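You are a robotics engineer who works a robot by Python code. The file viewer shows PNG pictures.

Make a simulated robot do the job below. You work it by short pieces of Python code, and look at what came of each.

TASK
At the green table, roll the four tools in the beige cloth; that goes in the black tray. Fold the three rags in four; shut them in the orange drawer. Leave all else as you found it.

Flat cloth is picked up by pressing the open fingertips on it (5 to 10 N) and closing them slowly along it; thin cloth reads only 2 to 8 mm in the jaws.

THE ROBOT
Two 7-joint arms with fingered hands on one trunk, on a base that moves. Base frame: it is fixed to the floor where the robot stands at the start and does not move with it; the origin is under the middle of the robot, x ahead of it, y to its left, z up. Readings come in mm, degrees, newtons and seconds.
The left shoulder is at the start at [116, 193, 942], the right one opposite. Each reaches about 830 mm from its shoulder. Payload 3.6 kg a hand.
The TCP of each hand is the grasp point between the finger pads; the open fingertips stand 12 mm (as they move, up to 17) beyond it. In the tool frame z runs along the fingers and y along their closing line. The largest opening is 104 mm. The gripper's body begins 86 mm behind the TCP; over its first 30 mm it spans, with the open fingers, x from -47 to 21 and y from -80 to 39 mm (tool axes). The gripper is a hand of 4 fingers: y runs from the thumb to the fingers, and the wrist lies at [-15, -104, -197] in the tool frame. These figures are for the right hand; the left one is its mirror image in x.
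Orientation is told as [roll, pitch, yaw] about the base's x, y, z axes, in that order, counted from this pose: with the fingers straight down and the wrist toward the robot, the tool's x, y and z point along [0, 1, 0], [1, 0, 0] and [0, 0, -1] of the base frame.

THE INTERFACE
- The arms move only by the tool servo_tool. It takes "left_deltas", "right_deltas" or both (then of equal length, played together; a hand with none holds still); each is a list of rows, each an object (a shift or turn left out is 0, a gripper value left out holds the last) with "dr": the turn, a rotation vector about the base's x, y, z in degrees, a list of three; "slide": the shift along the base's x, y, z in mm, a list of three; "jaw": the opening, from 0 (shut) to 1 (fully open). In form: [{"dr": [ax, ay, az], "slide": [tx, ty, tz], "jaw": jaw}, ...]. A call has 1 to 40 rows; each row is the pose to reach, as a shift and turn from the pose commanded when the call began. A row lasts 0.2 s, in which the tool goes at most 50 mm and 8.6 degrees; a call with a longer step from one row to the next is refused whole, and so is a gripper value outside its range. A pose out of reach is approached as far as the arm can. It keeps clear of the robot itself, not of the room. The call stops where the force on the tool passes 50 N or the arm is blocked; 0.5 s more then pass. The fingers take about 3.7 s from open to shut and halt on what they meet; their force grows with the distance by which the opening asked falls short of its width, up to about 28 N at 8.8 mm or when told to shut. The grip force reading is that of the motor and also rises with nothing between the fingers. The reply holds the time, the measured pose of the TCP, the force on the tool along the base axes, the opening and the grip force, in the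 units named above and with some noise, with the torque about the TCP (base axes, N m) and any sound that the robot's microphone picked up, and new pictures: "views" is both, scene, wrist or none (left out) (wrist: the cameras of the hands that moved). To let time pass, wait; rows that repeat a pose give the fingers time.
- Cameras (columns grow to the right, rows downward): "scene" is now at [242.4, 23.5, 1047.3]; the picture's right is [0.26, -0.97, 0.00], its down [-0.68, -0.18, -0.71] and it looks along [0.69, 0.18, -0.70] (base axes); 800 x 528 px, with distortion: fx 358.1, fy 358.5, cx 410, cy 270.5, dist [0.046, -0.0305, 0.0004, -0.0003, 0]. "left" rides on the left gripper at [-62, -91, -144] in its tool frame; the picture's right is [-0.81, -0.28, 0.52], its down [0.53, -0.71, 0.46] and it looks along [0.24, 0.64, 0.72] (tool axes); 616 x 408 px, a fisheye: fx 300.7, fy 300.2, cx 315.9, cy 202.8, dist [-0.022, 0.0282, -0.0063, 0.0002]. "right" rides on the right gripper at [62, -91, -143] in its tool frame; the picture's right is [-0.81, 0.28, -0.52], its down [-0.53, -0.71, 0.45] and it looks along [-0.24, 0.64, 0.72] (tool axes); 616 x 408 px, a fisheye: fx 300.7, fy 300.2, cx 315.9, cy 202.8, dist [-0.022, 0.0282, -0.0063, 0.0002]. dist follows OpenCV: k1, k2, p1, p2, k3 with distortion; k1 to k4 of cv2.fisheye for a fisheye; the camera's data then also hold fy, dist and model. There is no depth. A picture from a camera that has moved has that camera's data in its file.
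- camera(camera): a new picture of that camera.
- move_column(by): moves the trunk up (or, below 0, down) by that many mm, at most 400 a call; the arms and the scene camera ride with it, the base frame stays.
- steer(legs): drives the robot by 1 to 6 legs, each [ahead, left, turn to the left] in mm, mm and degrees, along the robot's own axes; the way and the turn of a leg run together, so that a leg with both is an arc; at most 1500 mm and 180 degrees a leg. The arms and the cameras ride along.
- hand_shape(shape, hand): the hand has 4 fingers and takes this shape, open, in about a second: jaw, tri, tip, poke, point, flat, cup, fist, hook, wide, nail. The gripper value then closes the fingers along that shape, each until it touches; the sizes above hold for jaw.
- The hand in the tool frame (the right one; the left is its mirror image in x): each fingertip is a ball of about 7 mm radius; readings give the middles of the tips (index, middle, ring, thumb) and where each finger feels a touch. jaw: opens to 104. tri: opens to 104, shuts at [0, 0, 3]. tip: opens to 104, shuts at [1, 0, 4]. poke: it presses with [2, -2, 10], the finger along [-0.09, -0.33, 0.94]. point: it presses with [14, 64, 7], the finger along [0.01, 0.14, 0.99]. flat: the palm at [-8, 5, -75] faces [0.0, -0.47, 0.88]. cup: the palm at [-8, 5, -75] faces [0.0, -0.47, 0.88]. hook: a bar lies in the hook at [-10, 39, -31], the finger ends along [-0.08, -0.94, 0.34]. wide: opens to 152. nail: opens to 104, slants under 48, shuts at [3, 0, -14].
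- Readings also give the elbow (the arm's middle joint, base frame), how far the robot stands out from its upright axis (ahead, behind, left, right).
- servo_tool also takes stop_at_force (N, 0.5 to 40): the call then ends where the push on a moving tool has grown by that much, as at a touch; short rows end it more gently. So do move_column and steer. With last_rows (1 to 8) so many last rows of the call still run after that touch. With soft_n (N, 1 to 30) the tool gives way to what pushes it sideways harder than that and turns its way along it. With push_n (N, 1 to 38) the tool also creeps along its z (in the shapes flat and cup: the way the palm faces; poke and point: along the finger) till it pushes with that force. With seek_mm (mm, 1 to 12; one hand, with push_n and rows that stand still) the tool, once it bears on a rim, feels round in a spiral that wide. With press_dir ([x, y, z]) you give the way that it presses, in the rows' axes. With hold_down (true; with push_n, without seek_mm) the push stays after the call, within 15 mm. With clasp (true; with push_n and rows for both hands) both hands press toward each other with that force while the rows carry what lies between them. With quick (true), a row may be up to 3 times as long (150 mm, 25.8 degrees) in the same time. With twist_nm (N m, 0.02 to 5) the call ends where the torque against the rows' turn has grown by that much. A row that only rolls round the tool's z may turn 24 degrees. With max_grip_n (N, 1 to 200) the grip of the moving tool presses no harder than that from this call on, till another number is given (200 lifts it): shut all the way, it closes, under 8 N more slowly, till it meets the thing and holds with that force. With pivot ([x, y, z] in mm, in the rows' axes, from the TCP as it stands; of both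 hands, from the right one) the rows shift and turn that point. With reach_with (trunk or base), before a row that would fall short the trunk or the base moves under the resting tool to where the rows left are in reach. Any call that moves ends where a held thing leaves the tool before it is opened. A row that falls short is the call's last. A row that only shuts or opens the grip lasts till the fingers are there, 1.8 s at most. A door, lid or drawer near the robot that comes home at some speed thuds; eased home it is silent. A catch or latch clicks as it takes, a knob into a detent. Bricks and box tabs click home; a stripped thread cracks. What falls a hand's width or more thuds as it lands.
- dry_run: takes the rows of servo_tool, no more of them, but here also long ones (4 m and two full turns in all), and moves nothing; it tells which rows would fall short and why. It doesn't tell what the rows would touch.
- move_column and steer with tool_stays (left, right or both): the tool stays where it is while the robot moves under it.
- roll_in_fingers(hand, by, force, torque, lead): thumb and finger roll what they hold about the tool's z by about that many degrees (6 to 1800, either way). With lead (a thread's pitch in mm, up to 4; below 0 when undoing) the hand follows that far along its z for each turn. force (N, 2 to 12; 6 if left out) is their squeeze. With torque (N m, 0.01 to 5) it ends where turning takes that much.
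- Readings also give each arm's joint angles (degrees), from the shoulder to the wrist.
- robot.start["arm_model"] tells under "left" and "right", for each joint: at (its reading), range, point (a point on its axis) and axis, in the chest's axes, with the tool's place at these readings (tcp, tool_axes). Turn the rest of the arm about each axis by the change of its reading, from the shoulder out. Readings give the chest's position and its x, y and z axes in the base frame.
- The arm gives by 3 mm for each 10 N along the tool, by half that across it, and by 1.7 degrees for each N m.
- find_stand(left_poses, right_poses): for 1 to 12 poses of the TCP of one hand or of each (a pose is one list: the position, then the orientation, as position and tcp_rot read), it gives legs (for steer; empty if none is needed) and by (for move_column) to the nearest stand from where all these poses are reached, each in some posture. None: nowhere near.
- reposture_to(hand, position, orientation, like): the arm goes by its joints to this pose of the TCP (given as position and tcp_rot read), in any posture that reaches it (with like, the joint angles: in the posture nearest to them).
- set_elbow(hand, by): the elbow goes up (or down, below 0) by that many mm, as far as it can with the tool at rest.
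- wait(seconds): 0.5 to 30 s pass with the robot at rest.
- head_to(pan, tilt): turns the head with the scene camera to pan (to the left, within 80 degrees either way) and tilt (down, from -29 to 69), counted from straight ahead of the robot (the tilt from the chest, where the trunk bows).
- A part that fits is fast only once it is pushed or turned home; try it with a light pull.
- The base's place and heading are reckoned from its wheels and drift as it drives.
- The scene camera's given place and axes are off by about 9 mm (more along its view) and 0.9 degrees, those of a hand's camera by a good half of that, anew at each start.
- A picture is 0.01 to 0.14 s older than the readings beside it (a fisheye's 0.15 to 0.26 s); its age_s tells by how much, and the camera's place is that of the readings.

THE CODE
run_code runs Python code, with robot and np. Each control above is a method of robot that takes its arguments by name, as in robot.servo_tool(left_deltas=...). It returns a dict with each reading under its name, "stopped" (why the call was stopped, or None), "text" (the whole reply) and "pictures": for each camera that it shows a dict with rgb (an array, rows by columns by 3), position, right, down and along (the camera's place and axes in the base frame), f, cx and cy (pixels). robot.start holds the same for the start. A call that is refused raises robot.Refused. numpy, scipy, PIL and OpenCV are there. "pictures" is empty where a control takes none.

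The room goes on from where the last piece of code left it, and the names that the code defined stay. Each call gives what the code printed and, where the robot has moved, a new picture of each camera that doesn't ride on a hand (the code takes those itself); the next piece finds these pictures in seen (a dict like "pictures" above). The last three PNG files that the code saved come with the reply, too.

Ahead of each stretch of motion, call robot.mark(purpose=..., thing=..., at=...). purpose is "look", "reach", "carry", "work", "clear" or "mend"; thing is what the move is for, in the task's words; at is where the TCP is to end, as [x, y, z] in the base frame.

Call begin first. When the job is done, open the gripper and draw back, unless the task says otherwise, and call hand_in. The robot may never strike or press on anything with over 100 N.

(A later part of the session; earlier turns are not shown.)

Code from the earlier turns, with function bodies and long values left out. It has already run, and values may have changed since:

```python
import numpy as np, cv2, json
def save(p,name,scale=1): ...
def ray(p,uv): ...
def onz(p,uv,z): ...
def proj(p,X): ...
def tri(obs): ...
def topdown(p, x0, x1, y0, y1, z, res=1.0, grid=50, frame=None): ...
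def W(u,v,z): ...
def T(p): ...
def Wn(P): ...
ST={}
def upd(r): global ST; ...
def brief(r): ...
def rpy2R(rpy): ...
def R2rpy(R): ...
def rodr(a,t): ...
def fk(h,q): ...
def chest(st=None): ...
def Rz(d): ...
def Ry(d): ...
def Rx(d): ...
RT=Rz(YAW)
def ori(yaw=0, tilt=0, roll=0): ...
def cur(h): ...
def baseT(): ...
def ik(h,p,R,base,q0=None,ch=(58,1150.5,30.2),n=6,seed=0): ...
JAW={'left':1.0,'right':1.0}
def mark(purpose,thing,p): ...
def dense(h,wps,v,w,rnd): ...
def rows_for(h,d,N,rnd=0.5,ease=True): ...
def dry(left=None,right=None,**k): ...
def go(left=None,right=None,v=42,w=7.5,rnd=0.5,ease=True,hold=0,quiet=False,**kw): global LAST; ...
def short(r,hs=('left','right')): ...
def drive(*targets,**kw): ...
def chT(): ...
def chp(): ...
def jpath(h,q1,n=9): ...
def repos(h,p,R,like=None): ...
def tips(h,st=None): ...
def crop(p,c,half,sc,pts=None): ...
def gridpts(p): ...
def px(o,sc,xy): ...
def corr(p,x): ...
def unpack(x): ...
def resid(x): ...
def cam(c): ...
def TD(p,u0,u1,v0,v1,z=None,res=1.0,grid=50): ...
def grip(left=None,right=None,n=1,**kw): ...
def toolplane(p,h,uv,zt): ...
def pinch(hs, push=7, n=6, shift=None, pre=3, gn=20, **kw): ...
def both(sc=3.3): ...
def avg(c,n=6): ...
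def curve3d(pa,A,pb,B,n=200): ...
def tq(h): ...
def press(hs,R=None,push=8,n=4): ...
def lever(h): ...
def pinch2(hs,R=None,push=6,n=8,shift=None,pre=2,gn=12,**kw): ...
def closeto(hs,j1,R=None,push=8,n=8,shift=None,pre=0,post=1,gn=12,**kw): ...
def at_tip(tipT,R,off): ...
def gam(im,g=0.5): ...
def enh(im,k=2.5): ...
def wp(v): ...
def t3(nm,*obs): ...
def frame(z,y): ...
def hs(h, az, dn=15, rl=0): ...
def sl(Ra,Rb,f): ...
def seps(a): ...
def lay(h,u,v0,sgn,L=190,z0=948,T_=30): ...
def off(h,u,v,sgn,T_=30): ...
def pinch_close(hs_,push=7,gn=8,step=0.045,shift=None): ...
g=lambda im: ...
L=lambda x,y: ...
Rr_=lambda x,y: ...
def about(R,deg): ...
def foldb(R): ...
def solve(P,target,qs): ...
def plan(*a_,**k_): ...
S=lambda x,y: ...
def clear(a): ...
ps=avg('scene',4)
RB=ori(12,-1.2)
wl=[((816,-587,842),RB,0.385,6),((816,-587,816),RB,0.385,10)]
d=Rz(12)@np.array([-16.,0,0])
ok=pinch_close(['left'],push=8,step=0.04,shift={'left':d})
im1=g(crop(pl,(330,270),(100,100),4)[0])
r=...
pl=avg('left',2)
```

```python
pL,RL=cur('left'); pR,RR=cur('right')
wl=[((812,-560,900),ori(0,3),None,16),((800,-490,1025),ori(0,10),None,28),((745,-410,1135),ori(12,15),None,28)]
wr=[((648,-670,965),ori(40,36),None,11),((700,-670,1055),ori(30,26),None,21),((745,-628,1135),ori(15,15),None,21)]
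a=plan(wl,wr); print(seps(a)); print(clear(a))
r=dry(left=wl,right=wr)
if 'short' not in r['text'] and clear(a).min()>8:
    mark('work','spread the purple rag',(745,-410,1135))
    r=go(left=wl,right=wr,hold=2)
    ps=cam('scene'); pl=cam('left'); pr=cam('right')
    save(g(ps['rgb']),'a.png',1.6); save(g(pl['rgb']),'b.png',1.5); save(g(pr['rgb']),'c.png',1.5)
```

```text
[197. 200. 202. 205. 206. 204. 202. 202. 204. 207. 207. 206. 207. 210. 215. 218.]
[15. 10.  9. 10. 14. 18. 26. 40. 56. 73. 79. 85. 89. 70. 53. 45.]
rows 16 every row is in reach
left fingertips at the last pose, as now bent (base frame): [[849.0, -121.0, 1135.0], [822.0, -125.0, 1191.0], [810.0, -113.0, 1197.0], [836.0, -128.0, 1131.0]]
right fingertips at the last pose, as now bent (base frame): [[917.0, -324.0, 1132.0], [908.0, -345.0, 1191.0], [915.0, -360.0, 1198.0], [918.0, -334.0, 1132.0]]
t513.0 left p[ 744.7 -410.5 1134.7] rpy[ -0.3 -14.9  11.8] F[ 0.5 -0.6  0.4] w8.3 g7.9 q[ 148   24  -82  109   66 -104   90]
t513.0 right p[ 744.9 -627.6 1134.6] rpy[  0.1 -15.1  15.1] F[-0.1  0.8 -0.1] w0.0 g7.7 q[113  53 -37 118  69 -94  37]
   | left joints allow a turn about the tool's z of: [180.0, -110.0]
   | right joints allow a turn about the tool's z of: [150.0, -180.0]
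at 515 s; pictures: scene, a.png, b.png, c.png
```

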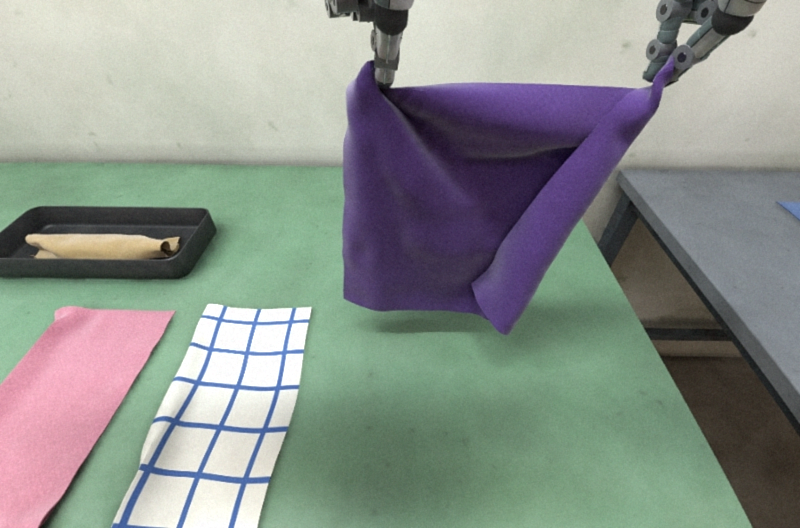

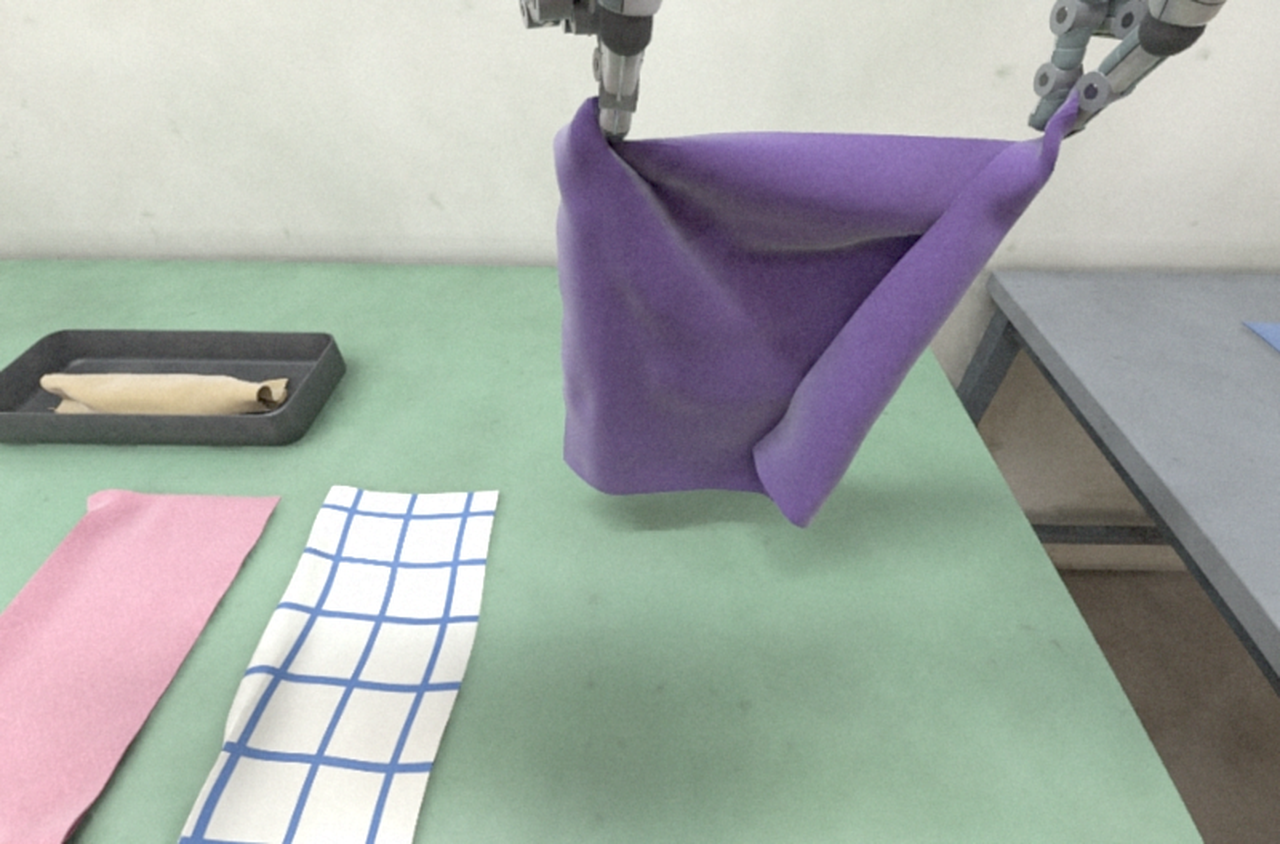

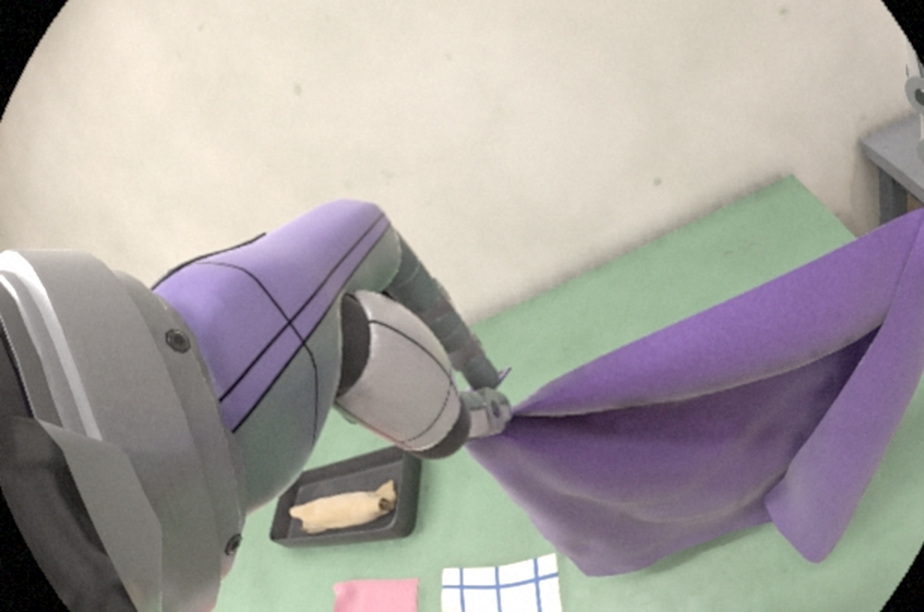

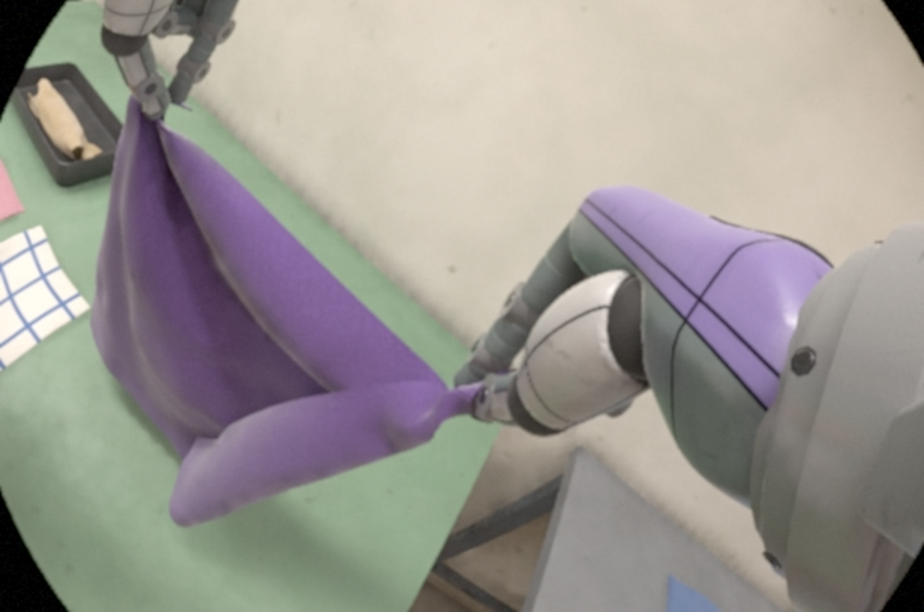

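```python
pL,RL=cur('left'); pR,RR=cur('right')
R0_=ori(25,8)
wr=[((745,-628-10*f,1135),about(sl(RR,R0_,min(1,2*f)),-165*f),None) for f in (0.2,0.4,0.6,0.8,1.0)]
print(wr[-1][1].round(2)); print(clear(plan(None,wr)))
r=dry(right=wr,w=8)
if 'short' not in r['text']:
    r=go(right=wr,w=8,hold=2)
    ps=cam('scene'); pl=cam('left'); pr=cam('right')
    save(g(ps['rgb']),'a.png',1.6); save(g(pl['rgb']),'b.png',1.5); save(g(pr['rgb']),'c.png',1.5)
```

```text
[[ 0.24 -0.2   0.95]
 [-0.95  0.14  0.27]
 [-0.18 -0.97 -0.15]]
[ 48.  53.  59.  66.  73.  76.  71.  66.  63.  59.  56.  55.  55.  56.  58.  61.  65.  71.  77.  84.  91.  99. 106. 109.]
rows 23 every row is in reach
right fingertips at the last pose, as now bent (base frame): [[926.0, -337.0, 1133.0], [870.0, -365.0, 1149.0], [856.0, -356.0, 1154.0], [920.0, -331.0, 1139.0]]
t520.8 right p[ 744.8 -638.3 1135.4] rpy[-51.1  76.2 144.2] F[1.  1.  0.6] w0.0 g8.2 q[ 114   65  -44  126   84  -86 -131]
   | right joints allow a turn about the tool's z of: [190.0, -80.0]
at 523 s; pictures: scene, a.png, b.png, c.png
```

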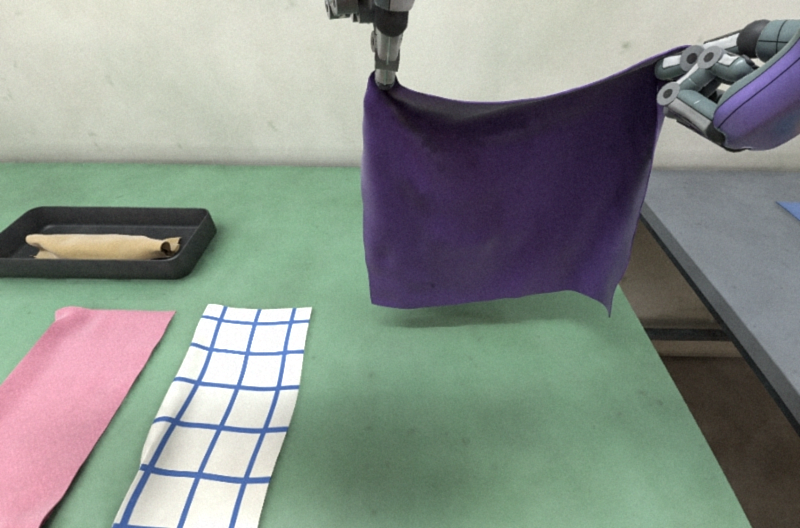

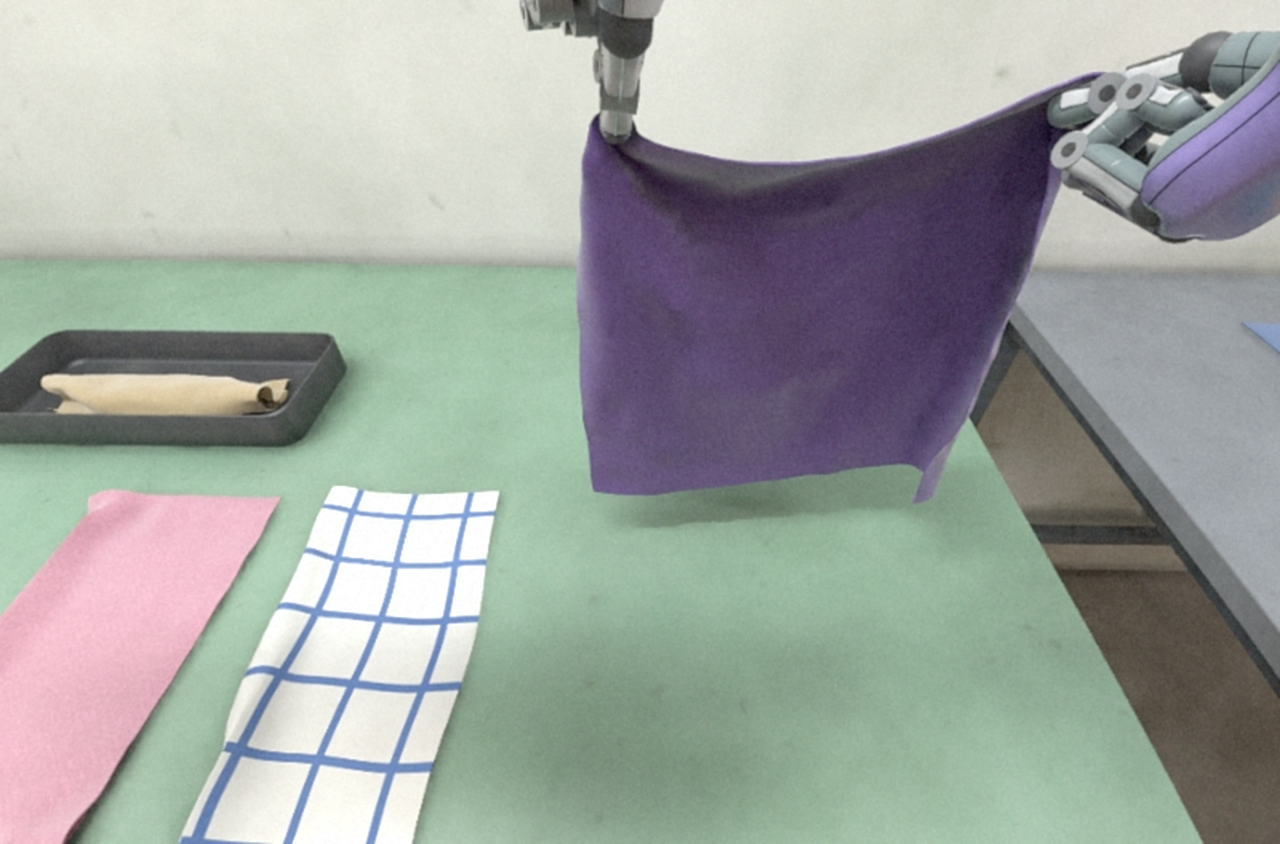

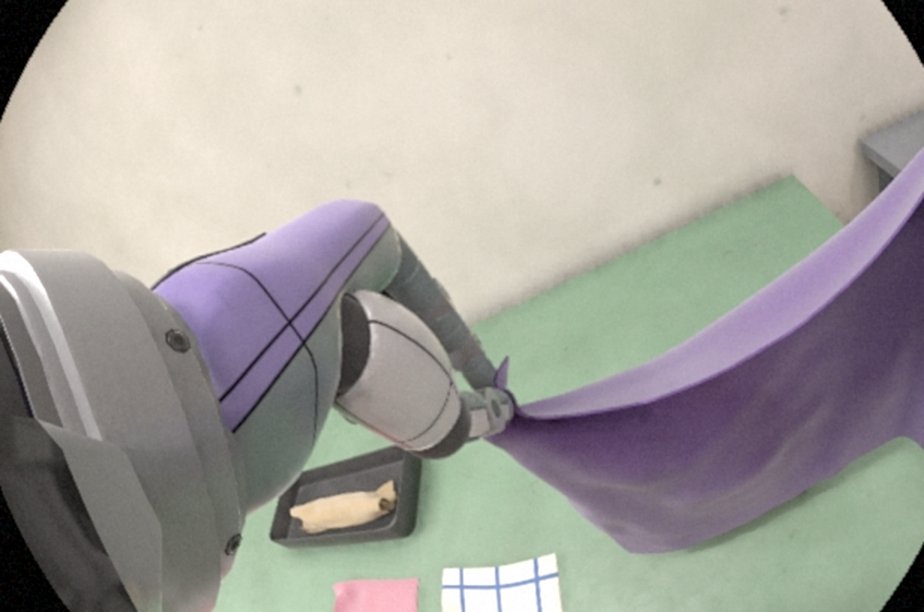

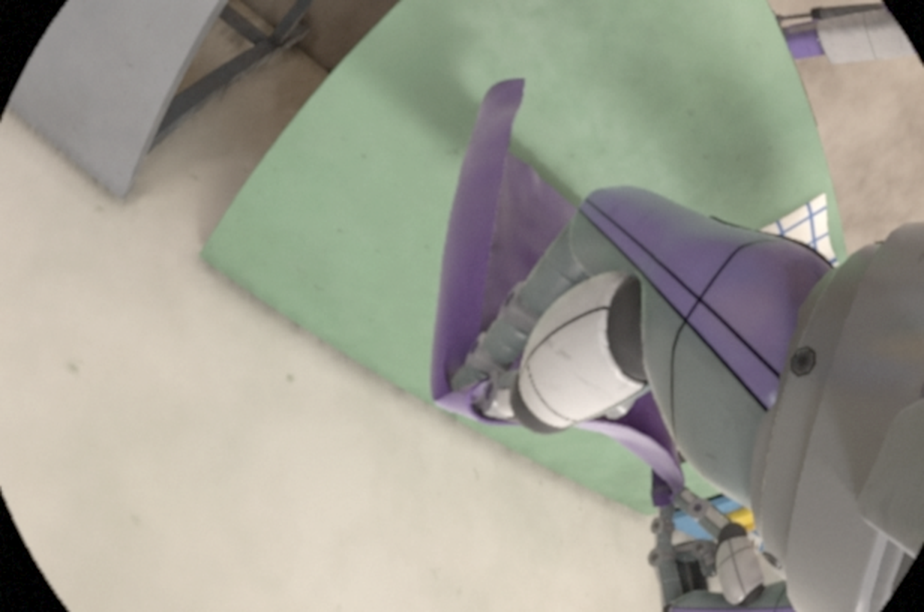

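```python
pL,RL=cur('left'); pR,RR=cur('right')
qR=np.array(ST['right_joint angles'],float)
R3=Rz(0)@RT.T@rpy2R(np.array(R2rpy(RT@np.eye(3)))) if False else None
def thumbright(dn,yaw=0,rl=0):
    # right hand, fingers ahead and dn degrees down, thumb on the right (rl>0 rolls on toward thumb-up)
    z=Rz(yaw)@np.array([np.cos(np.radians(dn)),0,-np.sin(np.radians(dn))]); y0=Rz(yaw)@np.array([0,1.,0]); up=np.cross(z,y0)
    return frame(z,y0*np.cos(np.radians(rl))-up*np.sin(np.radians(rl)))
for bu in (70,100):
  b=(bu,-450,0)
  for h,p_,R in (('left',(500,-385,1120),ori(10,5)),('left',(835,-385,818),ori(35,0)),('left',(835,-385,818),ori(15,0)),('right',(500,-625,1120),thumbright(35,10,50)),('right',(500,-625,1120),RR),('right',(835,-630,830),thumbright(50,0,0)),('right',(835,-630,830),thumbright(40,0,30))):
    q,e,m,el=ik(h,p_,R,b,ch=chp(),n=1); print(bu,h,p_,q.round(),round(e,1),round(m),el.round())
```

```text
70 left (500, -385, 1120) [ 157.   34.  -82.  125.   87. -103.   97.] 0.0 12 [ 376. -105. 1265.]
70 left (835, -385, 818) [112. -11. -80.  11.  41. -62.  68.] 12.8 9 [ 450. -344. 1058.]
70 left (835, -385, 818) [112.  -4. -81.  19.  50. -56.  48.] 0.1 17 [ 457. -310. 1055.]
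70 right (500, -625, 1120) [133.  66. -58. 126. 114. -87. -93.] 0.0 18 [ 295. -918. 1150.]
70 right (500, -625, 1120) [ 132.   73.  -57.  144.   94.  -82. -116.] 6.2 0 [ 261. -934. 1141.]
70 right (835, -630, 830) [  96.   21.  -39.   38.   84.  -58. -111.] 0.0 36 [ 430. -737.  997.]
70 right (835, -630, 830) [ 102.   22.  -54.   38.   87.  -61. -133.] 0.0 36 [ 438. -737. 1019.]
100 left (500, -385, 1120) [ 158.   34.  -80.  129.   91. -105.  102.] 0.0 10 [ 400. -105. 1272.]
100 left (835, -385, 818) [111.  -2. -85.  33.  43. -73.  77.] 0.0 21 [ 488. -295. 1051.]
100 left (835, -385, 818) [109.   8. -80.  47.  43. -66.  61.] 0.0 31 [ 488. -241. 1038.]
100 right (500, -625, 1120) [133.  69. -54. 131. 117. -88. -90.] 0.0 13 [ 312. -925. 1149.]
100 right (500, -625, 1120) [ 138.   75.  -58.  144.  102.  -84. -116.] 20.7 0 [ 281. -937. 1151.]
100 right (835, -630, 830) [  90.   29.  -42.   56.   84.  -56. -100.] 0.0 52 [ 434. -775.  975.]
100 right (835, -630, 830) [  98.   31.  -57.   56.   87.  -59. -122.] 0.0 50 [ 444. -780. 1004.]
at 523 s; pictures: none, as the robot has not moved
```

```python
mark('work','lay the purple rag flat',(835,-385,818))
r=drive((105,-450,0))
w0l=[((505,-383,1130),ori(10,3),None,25)]; w0r=[((505,-624,1125),thumbright(32,12,52),None,25)]
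w1l=[((530,-383,1085),ori(10,3),None,25),((630,-383,990),ori(14,2),None,32),((745,-383,890),ori(22,0),None,32),((828,-383,850),ori(30,0),None,25)]
w1r=[((530,-624,1082),thumbright(32,12,52),None,25),((630,-625,990),thumbright(35,8,48),None,32),((745,-626,892),thumbright(40,3,35),None,32),((840,-626,852),thumbright(45,0,22),None,25)]
a=plan(w0l+w1l,w0r+w1r); print(seps(a),clear(a))
r=dry(left=w0l+w1l,right=w0r+w1r)
if 'short' not in r['text']:
    r=go(left=w0l,right=w0r,hold=2)
    ps=cam('scene'); pl=cam('left'); pr=cam('right')
    save(g(pl['rgb']),'b.png',1.5); save(g(pr['rgb']),'c.png',1.5)
```

```text
base [ 107.61 -445.18   -0.2 ]
t524.3 left p[ 632.1 -421.2 1135.2] rpy[ -0.3 -14.9  11.7] F[ 0.3 -0.4  0.5] w8.3 g7.6 q[ 148   24  -82  109   66 -104   90]
t524.3 right p[ 631.8 -649.1 1135.7] rpy[-51.3  76.2 143.9] F[0.7 1.2 0.7] w0.0 g8.0 q[ 114   65  -44  126   84  -86 -131]
[229. 231. 233. 236. 238. 240. 241. 241. 241. 242. 242. 242. 242. 243. 243. 243. 243. 243. 243. 243. 243. 243.] [111. 112. 114. 117. 121. 126. 128. 128. 126. 123. 120. 118. 114. 110. 106. 102.  98.  92.  86.  82.  77.  75.]
rows 22 left hand would fall short: row 4, 5, 6, 7 (row 4: the arm would meet the robot's body; short by 13.0 mm and 1.0 degrees; another posture of the arm reaches the last pose; with reach_with the robot looks for a place from which the rows are in reach)
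left fingertips at the last pose, as now bent (base frame): [[916.0, -64.0, 847.0], [902.0, -64.0, 909.0], [888.0, -56.0, 916.0], [906.0, -75.0, 848.0]]
right fingertips at the last pose, as now bent (base frame): [[1006.0, -293.0, 847.0], [973.0, -303.0, 900.0], [977.0, -297.0, 916.0], [1010.0, -287.0, 857.0]]
at 525 s; pictures: scene
```

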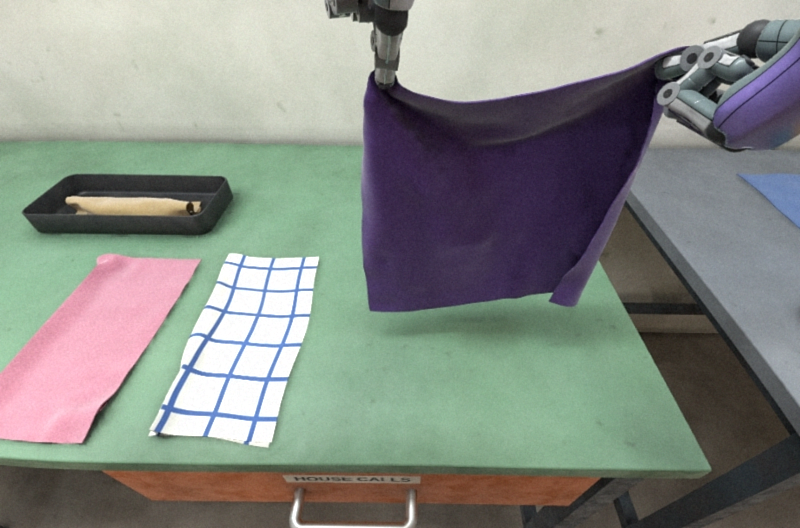

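```python
for u0,yw,tl in ((515,-15,0),(525,-10,5),(535,0,5)):
    w0l=[((u0,-381,1125),ori(yw,tl),None,25)]; w0r=[((u0,-624,1122),thumbright(32,12,55),None,25)]
    w1l=[((u0+28,-381,1082),ori(yw,tl),None,25),((645,-381,988),ori(5,2),None,32),((755,-381,890),ori(20,0),None,32),((832,-381,850),ori(28,0),None,25)]
    w1r=[((u0+28,-624,1082),thumbright(32,12,55),None,25),((645,-625,990),thumbright(35,8,50),None,32),((755,-626,892),thumbright(40,3,38),None,32),((845,-626,852),thumbright(45,0,25),None,25)]
    t_=robot.dry_run(**plan(w0l+w1l,w0r+w1r))['text'].split('\n')[0]; print(u0,yw,t_)
    if 'short' not in t_: break
if 'short' not in t_:
    r=go(left=w0l,right=w0r,hold=2)
    ps=cam('scene'); pl=cam('left'); pr=cam('right')
    save(g(pl['rgb']),'b.png',1.5); save(g(pr['rgb']),'c.png',1.5)
```

```text
515 -15 every row is in reach
t530.3 left p[ 514.8 -380.8 1124.3] rpy[  0.2   0.2 -15. ] F[ 0.5 -0.5  0.1] w8.3 g8.4 q[145  40 -67 126  91 -98  71]
t530.3 right p[ 515.1 -623.9 1121.5] rpy[-42.3  44.3 139.3] F[-0.   1.4  0.3] w0.0 g8.1 q[120  64 -40 131 112 -96 -94]
   | left joints allow a turn about the tool's z of: [180.0, -10.0]
   | right joints allow a turn about the tool's z of: [70.0, -90.0]
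at 532 s; pictures: scene, b.png, c.png
```

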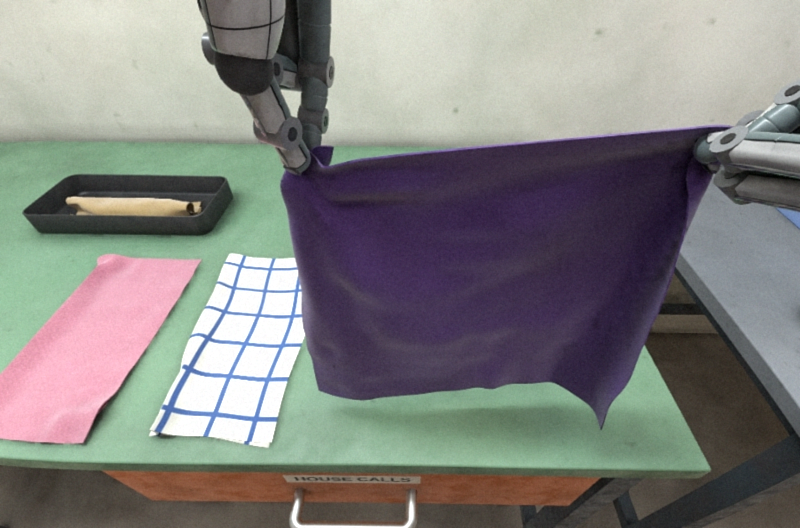

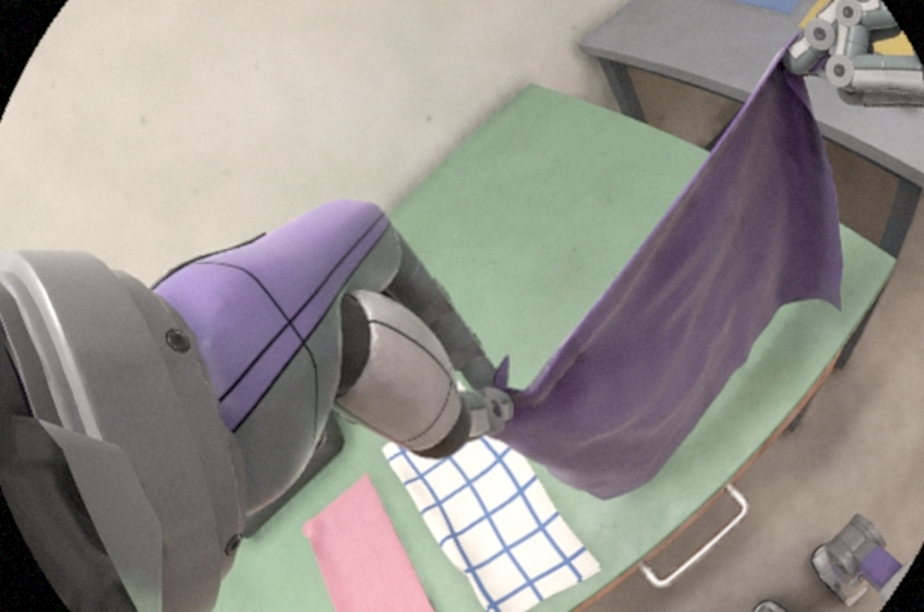

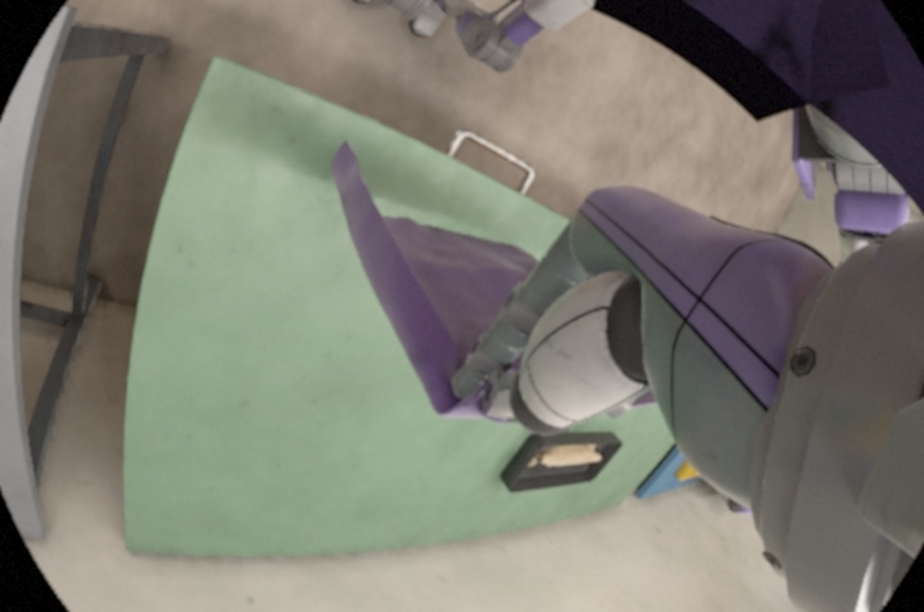

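```python
w1r=[((543,-623,1082),thumbright(32,12,55),None,25),((645,-622,990),thumbright(35,8,50),None,32),((755,-622,892),thumbright(40,3,38),None,32),((845,-622,852),thumbright(45,0,25),None,25)]
r=go(left=w1l,right=w1r)
ps=cam('scene'); pl=cam('left'); pr=cam('right')
save(g(ps['rgb']),'a.png',1.6);save(g(pl['rgb']),'b.png',1.5); save(g(pr['rgb']),'c.png',1.5)
```

```text
t536.0 left p[ 832.2 -381.5  850.2] rpy[ 0.  -0.1 28.1] F[ 0.3 -1.1  0.1] w8.3 g8.3 q[116   6 -89  47  49 -74  76]
t536.0 right p[ 845.2 -621.1  852. ] rpy[-42.3  17.2 108.2] F[-0.2  2.1  0.2] w0.0 g8.2 q[ 100   27  -52   50   86  -65 -119]
   | left joints allow a turn about the tool's z of: [80.0, -20.0]
   | right joints allow a turn about the tool's z of: [140.0, -100.0]
at 536 s; pictures: scene, a.png, b.png, c.png
```

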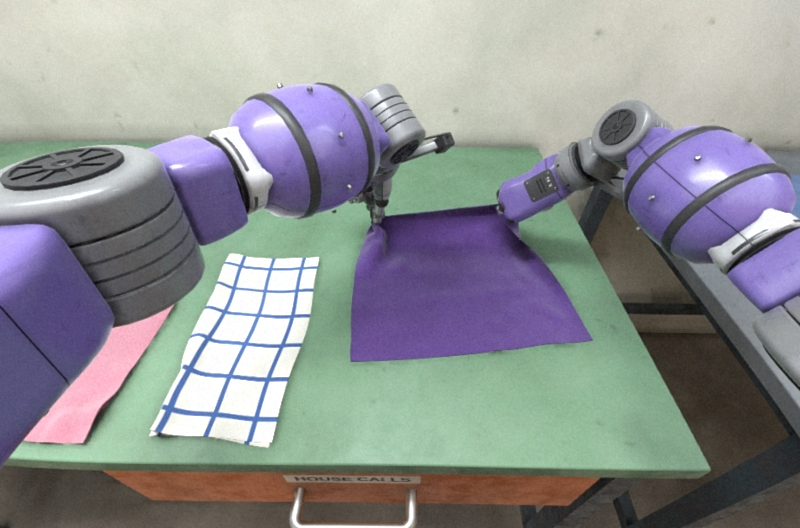

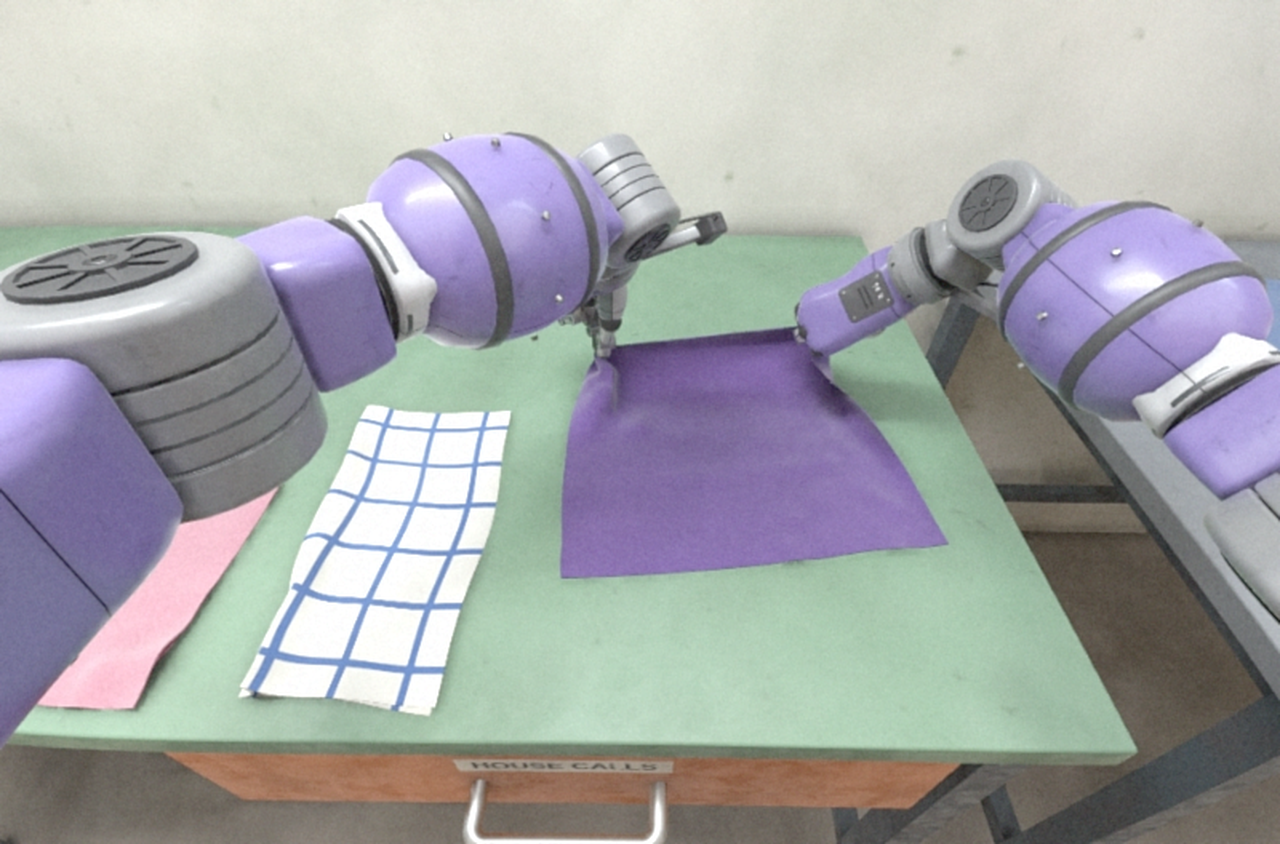

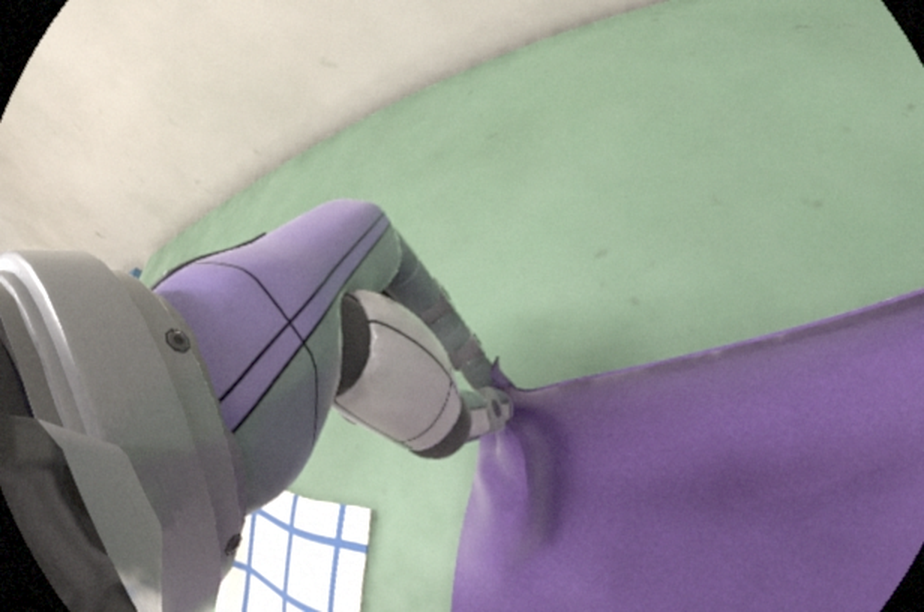

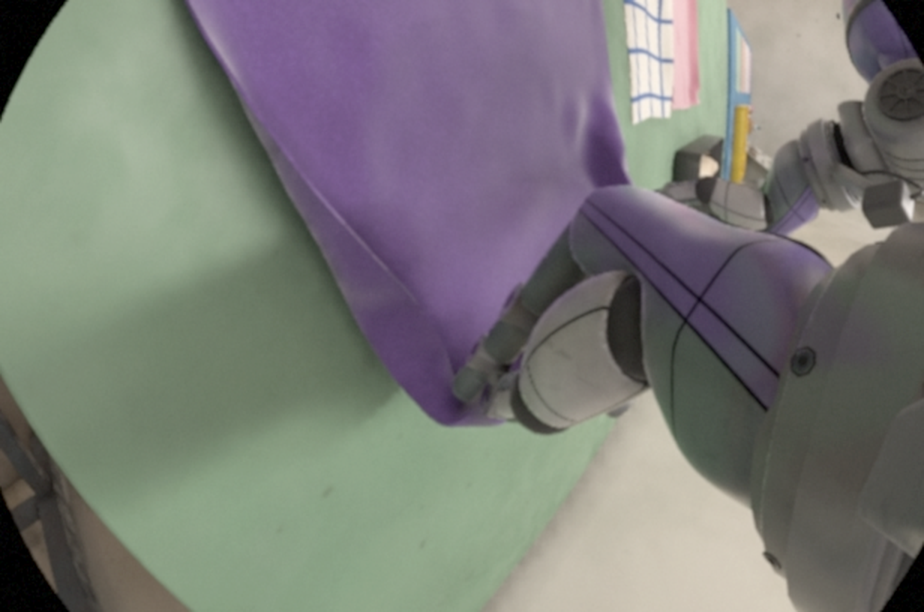

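```python
RLf=ori(38,0)
wl=[((846,-386,817),RLf,None,10)]; wr=[((862,-630,828),thumbright(58,0,12),None,10)]
r=dry(left=wl,right=wr)
if 'short' not in r['text']:
    r=go(left=wl,right=wr)
    ps=cam('scene'); pl=cam('left'); pr=cam('right')
    save(g(pl['rgb']),'b.png',1.5); save(g(pr['rgb']),'c.png',1.5)
```

```text
rows 5 right hand would fall short: row 4, 5 (row 4: the arm is stretched; short by 4.0 mm and 2.0 degrees; the last pose is in reach with the trunk moved by -50.0 mm; with reach_with the robot looks for a place from which the rows are in reach)
left fingertips at the last pose, as now bent (base frame): [[933.0, -59.0, 814.0], [919.0, -62.0, 876.0], [904.0, -56.0, 883.0], [925.0, -72.0, 815.0]]
right fingertips at the last pose, as now bent (base frame): [[1027.0, -290.0, 824.0], [1007.0, -297.0, 883.0], [1015.0, -293.0, 898.0], [1035.0, -286.0, 832.0]]
at 536 s; pictures: scene
```

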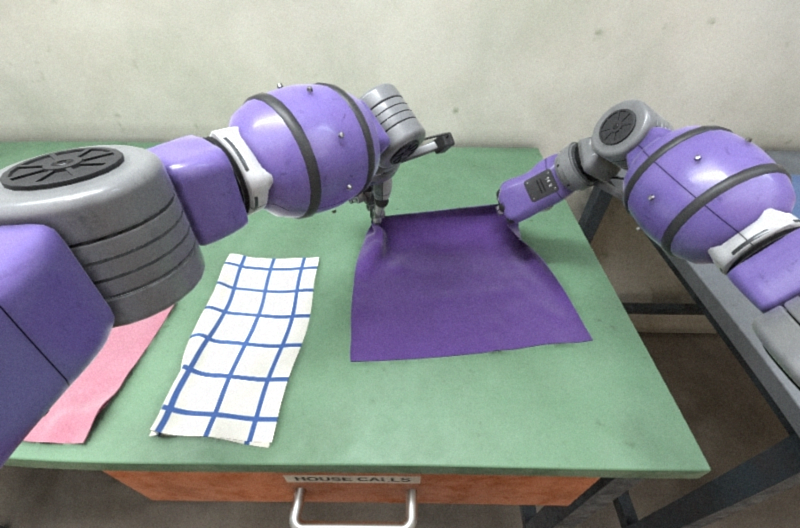

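```python
r=drive((245,-515,0),tool_stays='both')
RLf=ori(45,0)
wl=[((846,-386,817),RLf,None,8)]; wr=[((862,-630,826),thumbright(80,20,0),None,8)]
r=dry(left=wl,right=wr)
if 'short' not in r['text']:
    r=go(left=wl,right=wr)
    ps=cam('scene'); pl=cam('left'); pr=cam('right')
    save(g(pl['rgb']),'b.png',1.5); save(g(pr['rgb']),'c.png',1.5)
```

```text
base [ 249.95 -515.05    0.2 ]
t539.8 left p[ 837.1 -384.7  850.6] rpy[-0.1 -0.2 28.1] F[ 0.3 -0.5 -0.2] w8.3 g7.7 q[116  35 -93 102  47 -89  98]
t539.8 right p[ 849.5 -625.   852.5] rpy[-42.3  17.3 108.2] F[-0.   1.7  0.1] w0.0 g8.1 q[ 89  44 -58 101  74 -59 -81]
rows 6 every row is in reach
left fingertips at the last pose, as now bent (base frame): [[932.0, -59.0, 814.0], [919.0, -63.0, 876.0], [903.0, -60.0, 883.0], [925.0, -73.0, 815.0]]
right fingertips at the last pose, as now bent (base frame): [[1026.0, -290.0, 822.0], [1028.0, -291.0, 886.0], [1041.0, -283.0, 895.0], [1035.0, -284.0, 826.0]]
t541.4 left p[ 846.4 -386.8  817.3] rpy[-0.1 -0.1 45.1] F[ 0.2 -1.9  1.3] w8.6 g8.1 q[112  28 -92  92  45 -96 110]
t541.4 right p[ 862.2 -629.9  826.3] rpy[-10.1   0.1 110.1] F[-0.3  2.4 -0.2] w0.0 g7.9 q[ 99  26 -57  57  97 -85 -90]
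   | left joints allow a turn about the tool's z of: [170.0, -80.0]
   | right joints allow a turn about the tool's z of: [260.0, -40.0]
at 541 s; pictures: scene, b.png, c.png
```

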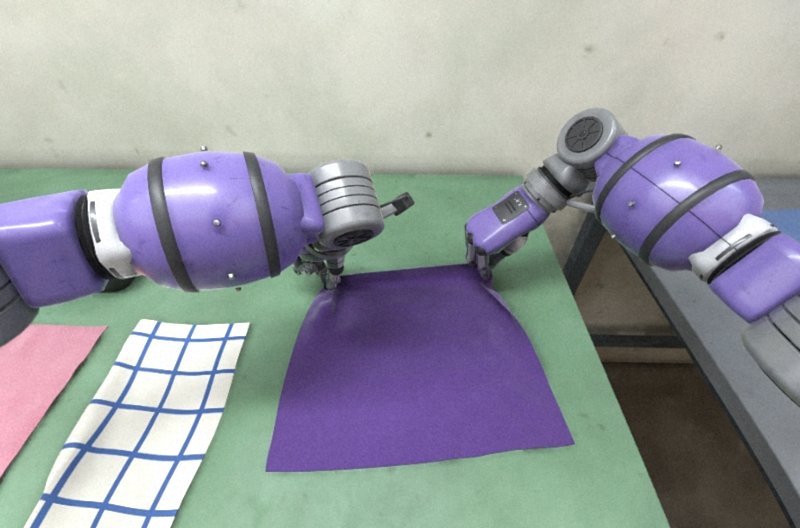

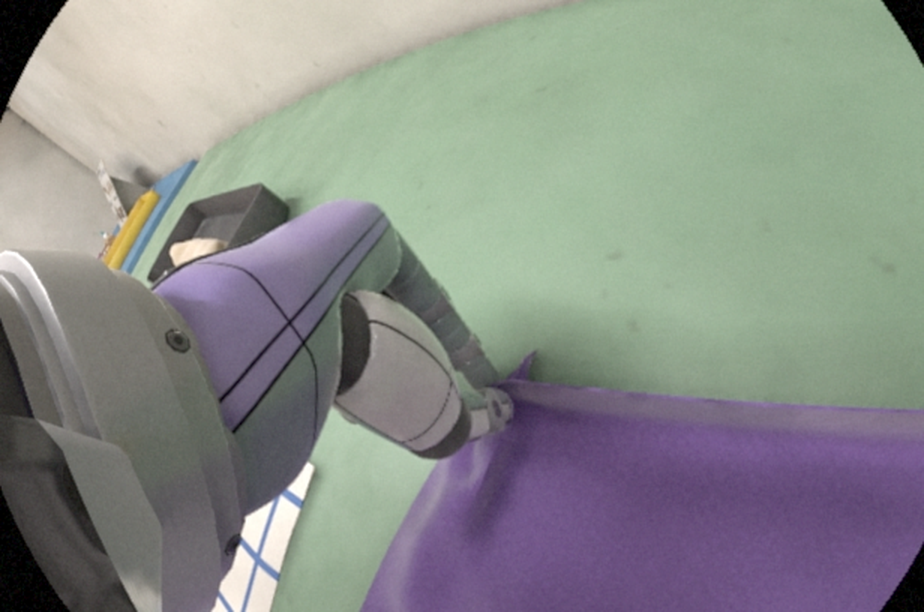

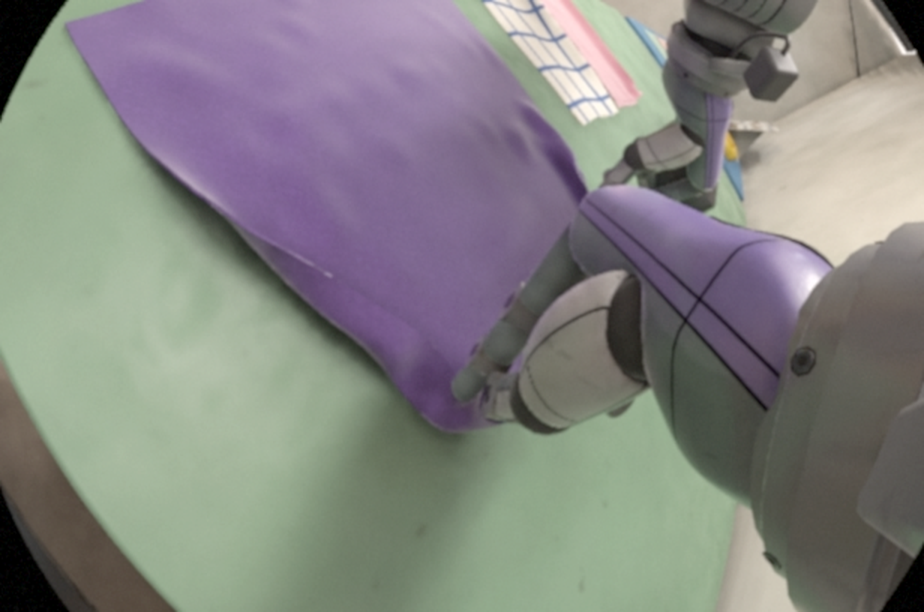

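```python
press(['left'],R={'left':ori(45,-0.5)},push=4,n=3)
d=Rz(45)@np.array([26.,0,0])
r=closeto(['left'],0.5,push=4,n=8,post=1,gn=8,shift={'left':d})
pR,RR=cur('right')
r=go(right=[(pR+[3,-10,-2],RR,0.25,4)],ease=False,hold=1)
ps=cam('scene'); pl=cam('left'); pr=cam('right')
save(g(crop(ps,(410,320),(170,100),3.5)[0]),'a.png');save(g(pl['rgb']),'b.png',1.5); save(g(pr['rgb']),'c.png',1.5)
```

```text
t542.1 left p[ 846.  -386.   815.4] rpy[ 0.2  0.3 45. ] F[ 0.2 -2.   1. ] w8.6 g8.1 q[111  28 -92  92  46 -96 110]
   | left joints allow a turn about the tool's z of: [170.0, -80.0]
left lever (array([13. ,  4.8]), array([-1.6, -1.3, -1. ]))
t544.2 left p[ 864.6 -368.1  814.8] rpy[-0.1  0.6 45. ] F[0.2 0.2 0.1] w51.1 g0.1 q[111  29 -91  88  46 -93 106]
   | left joints allow a turn about the tool's z of: [150.0, -70.0]
left tips [[0.2, 33.2, 4.4], [8.4, -3.4, -47.0], [24.5, -7.4, -56.6], [-0.8, -34.4, 3.1]] lever (array([ -76. , -425.7]), array([ 0. ,  0.3, -0.1]))
t545.4 right p[ 864.9 -640.1  823.9] rpy[ -9.8   0.1 110. ] F[ 0.   0.  -0.1] w27.4 g0.0 q[100  26 -57  55  97 -86 -92]
   | right joints allow a turn about the tool's z of: [260.0, -40.0]
at 545 s; pictures: scene, a.png, b.png, c.png
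```

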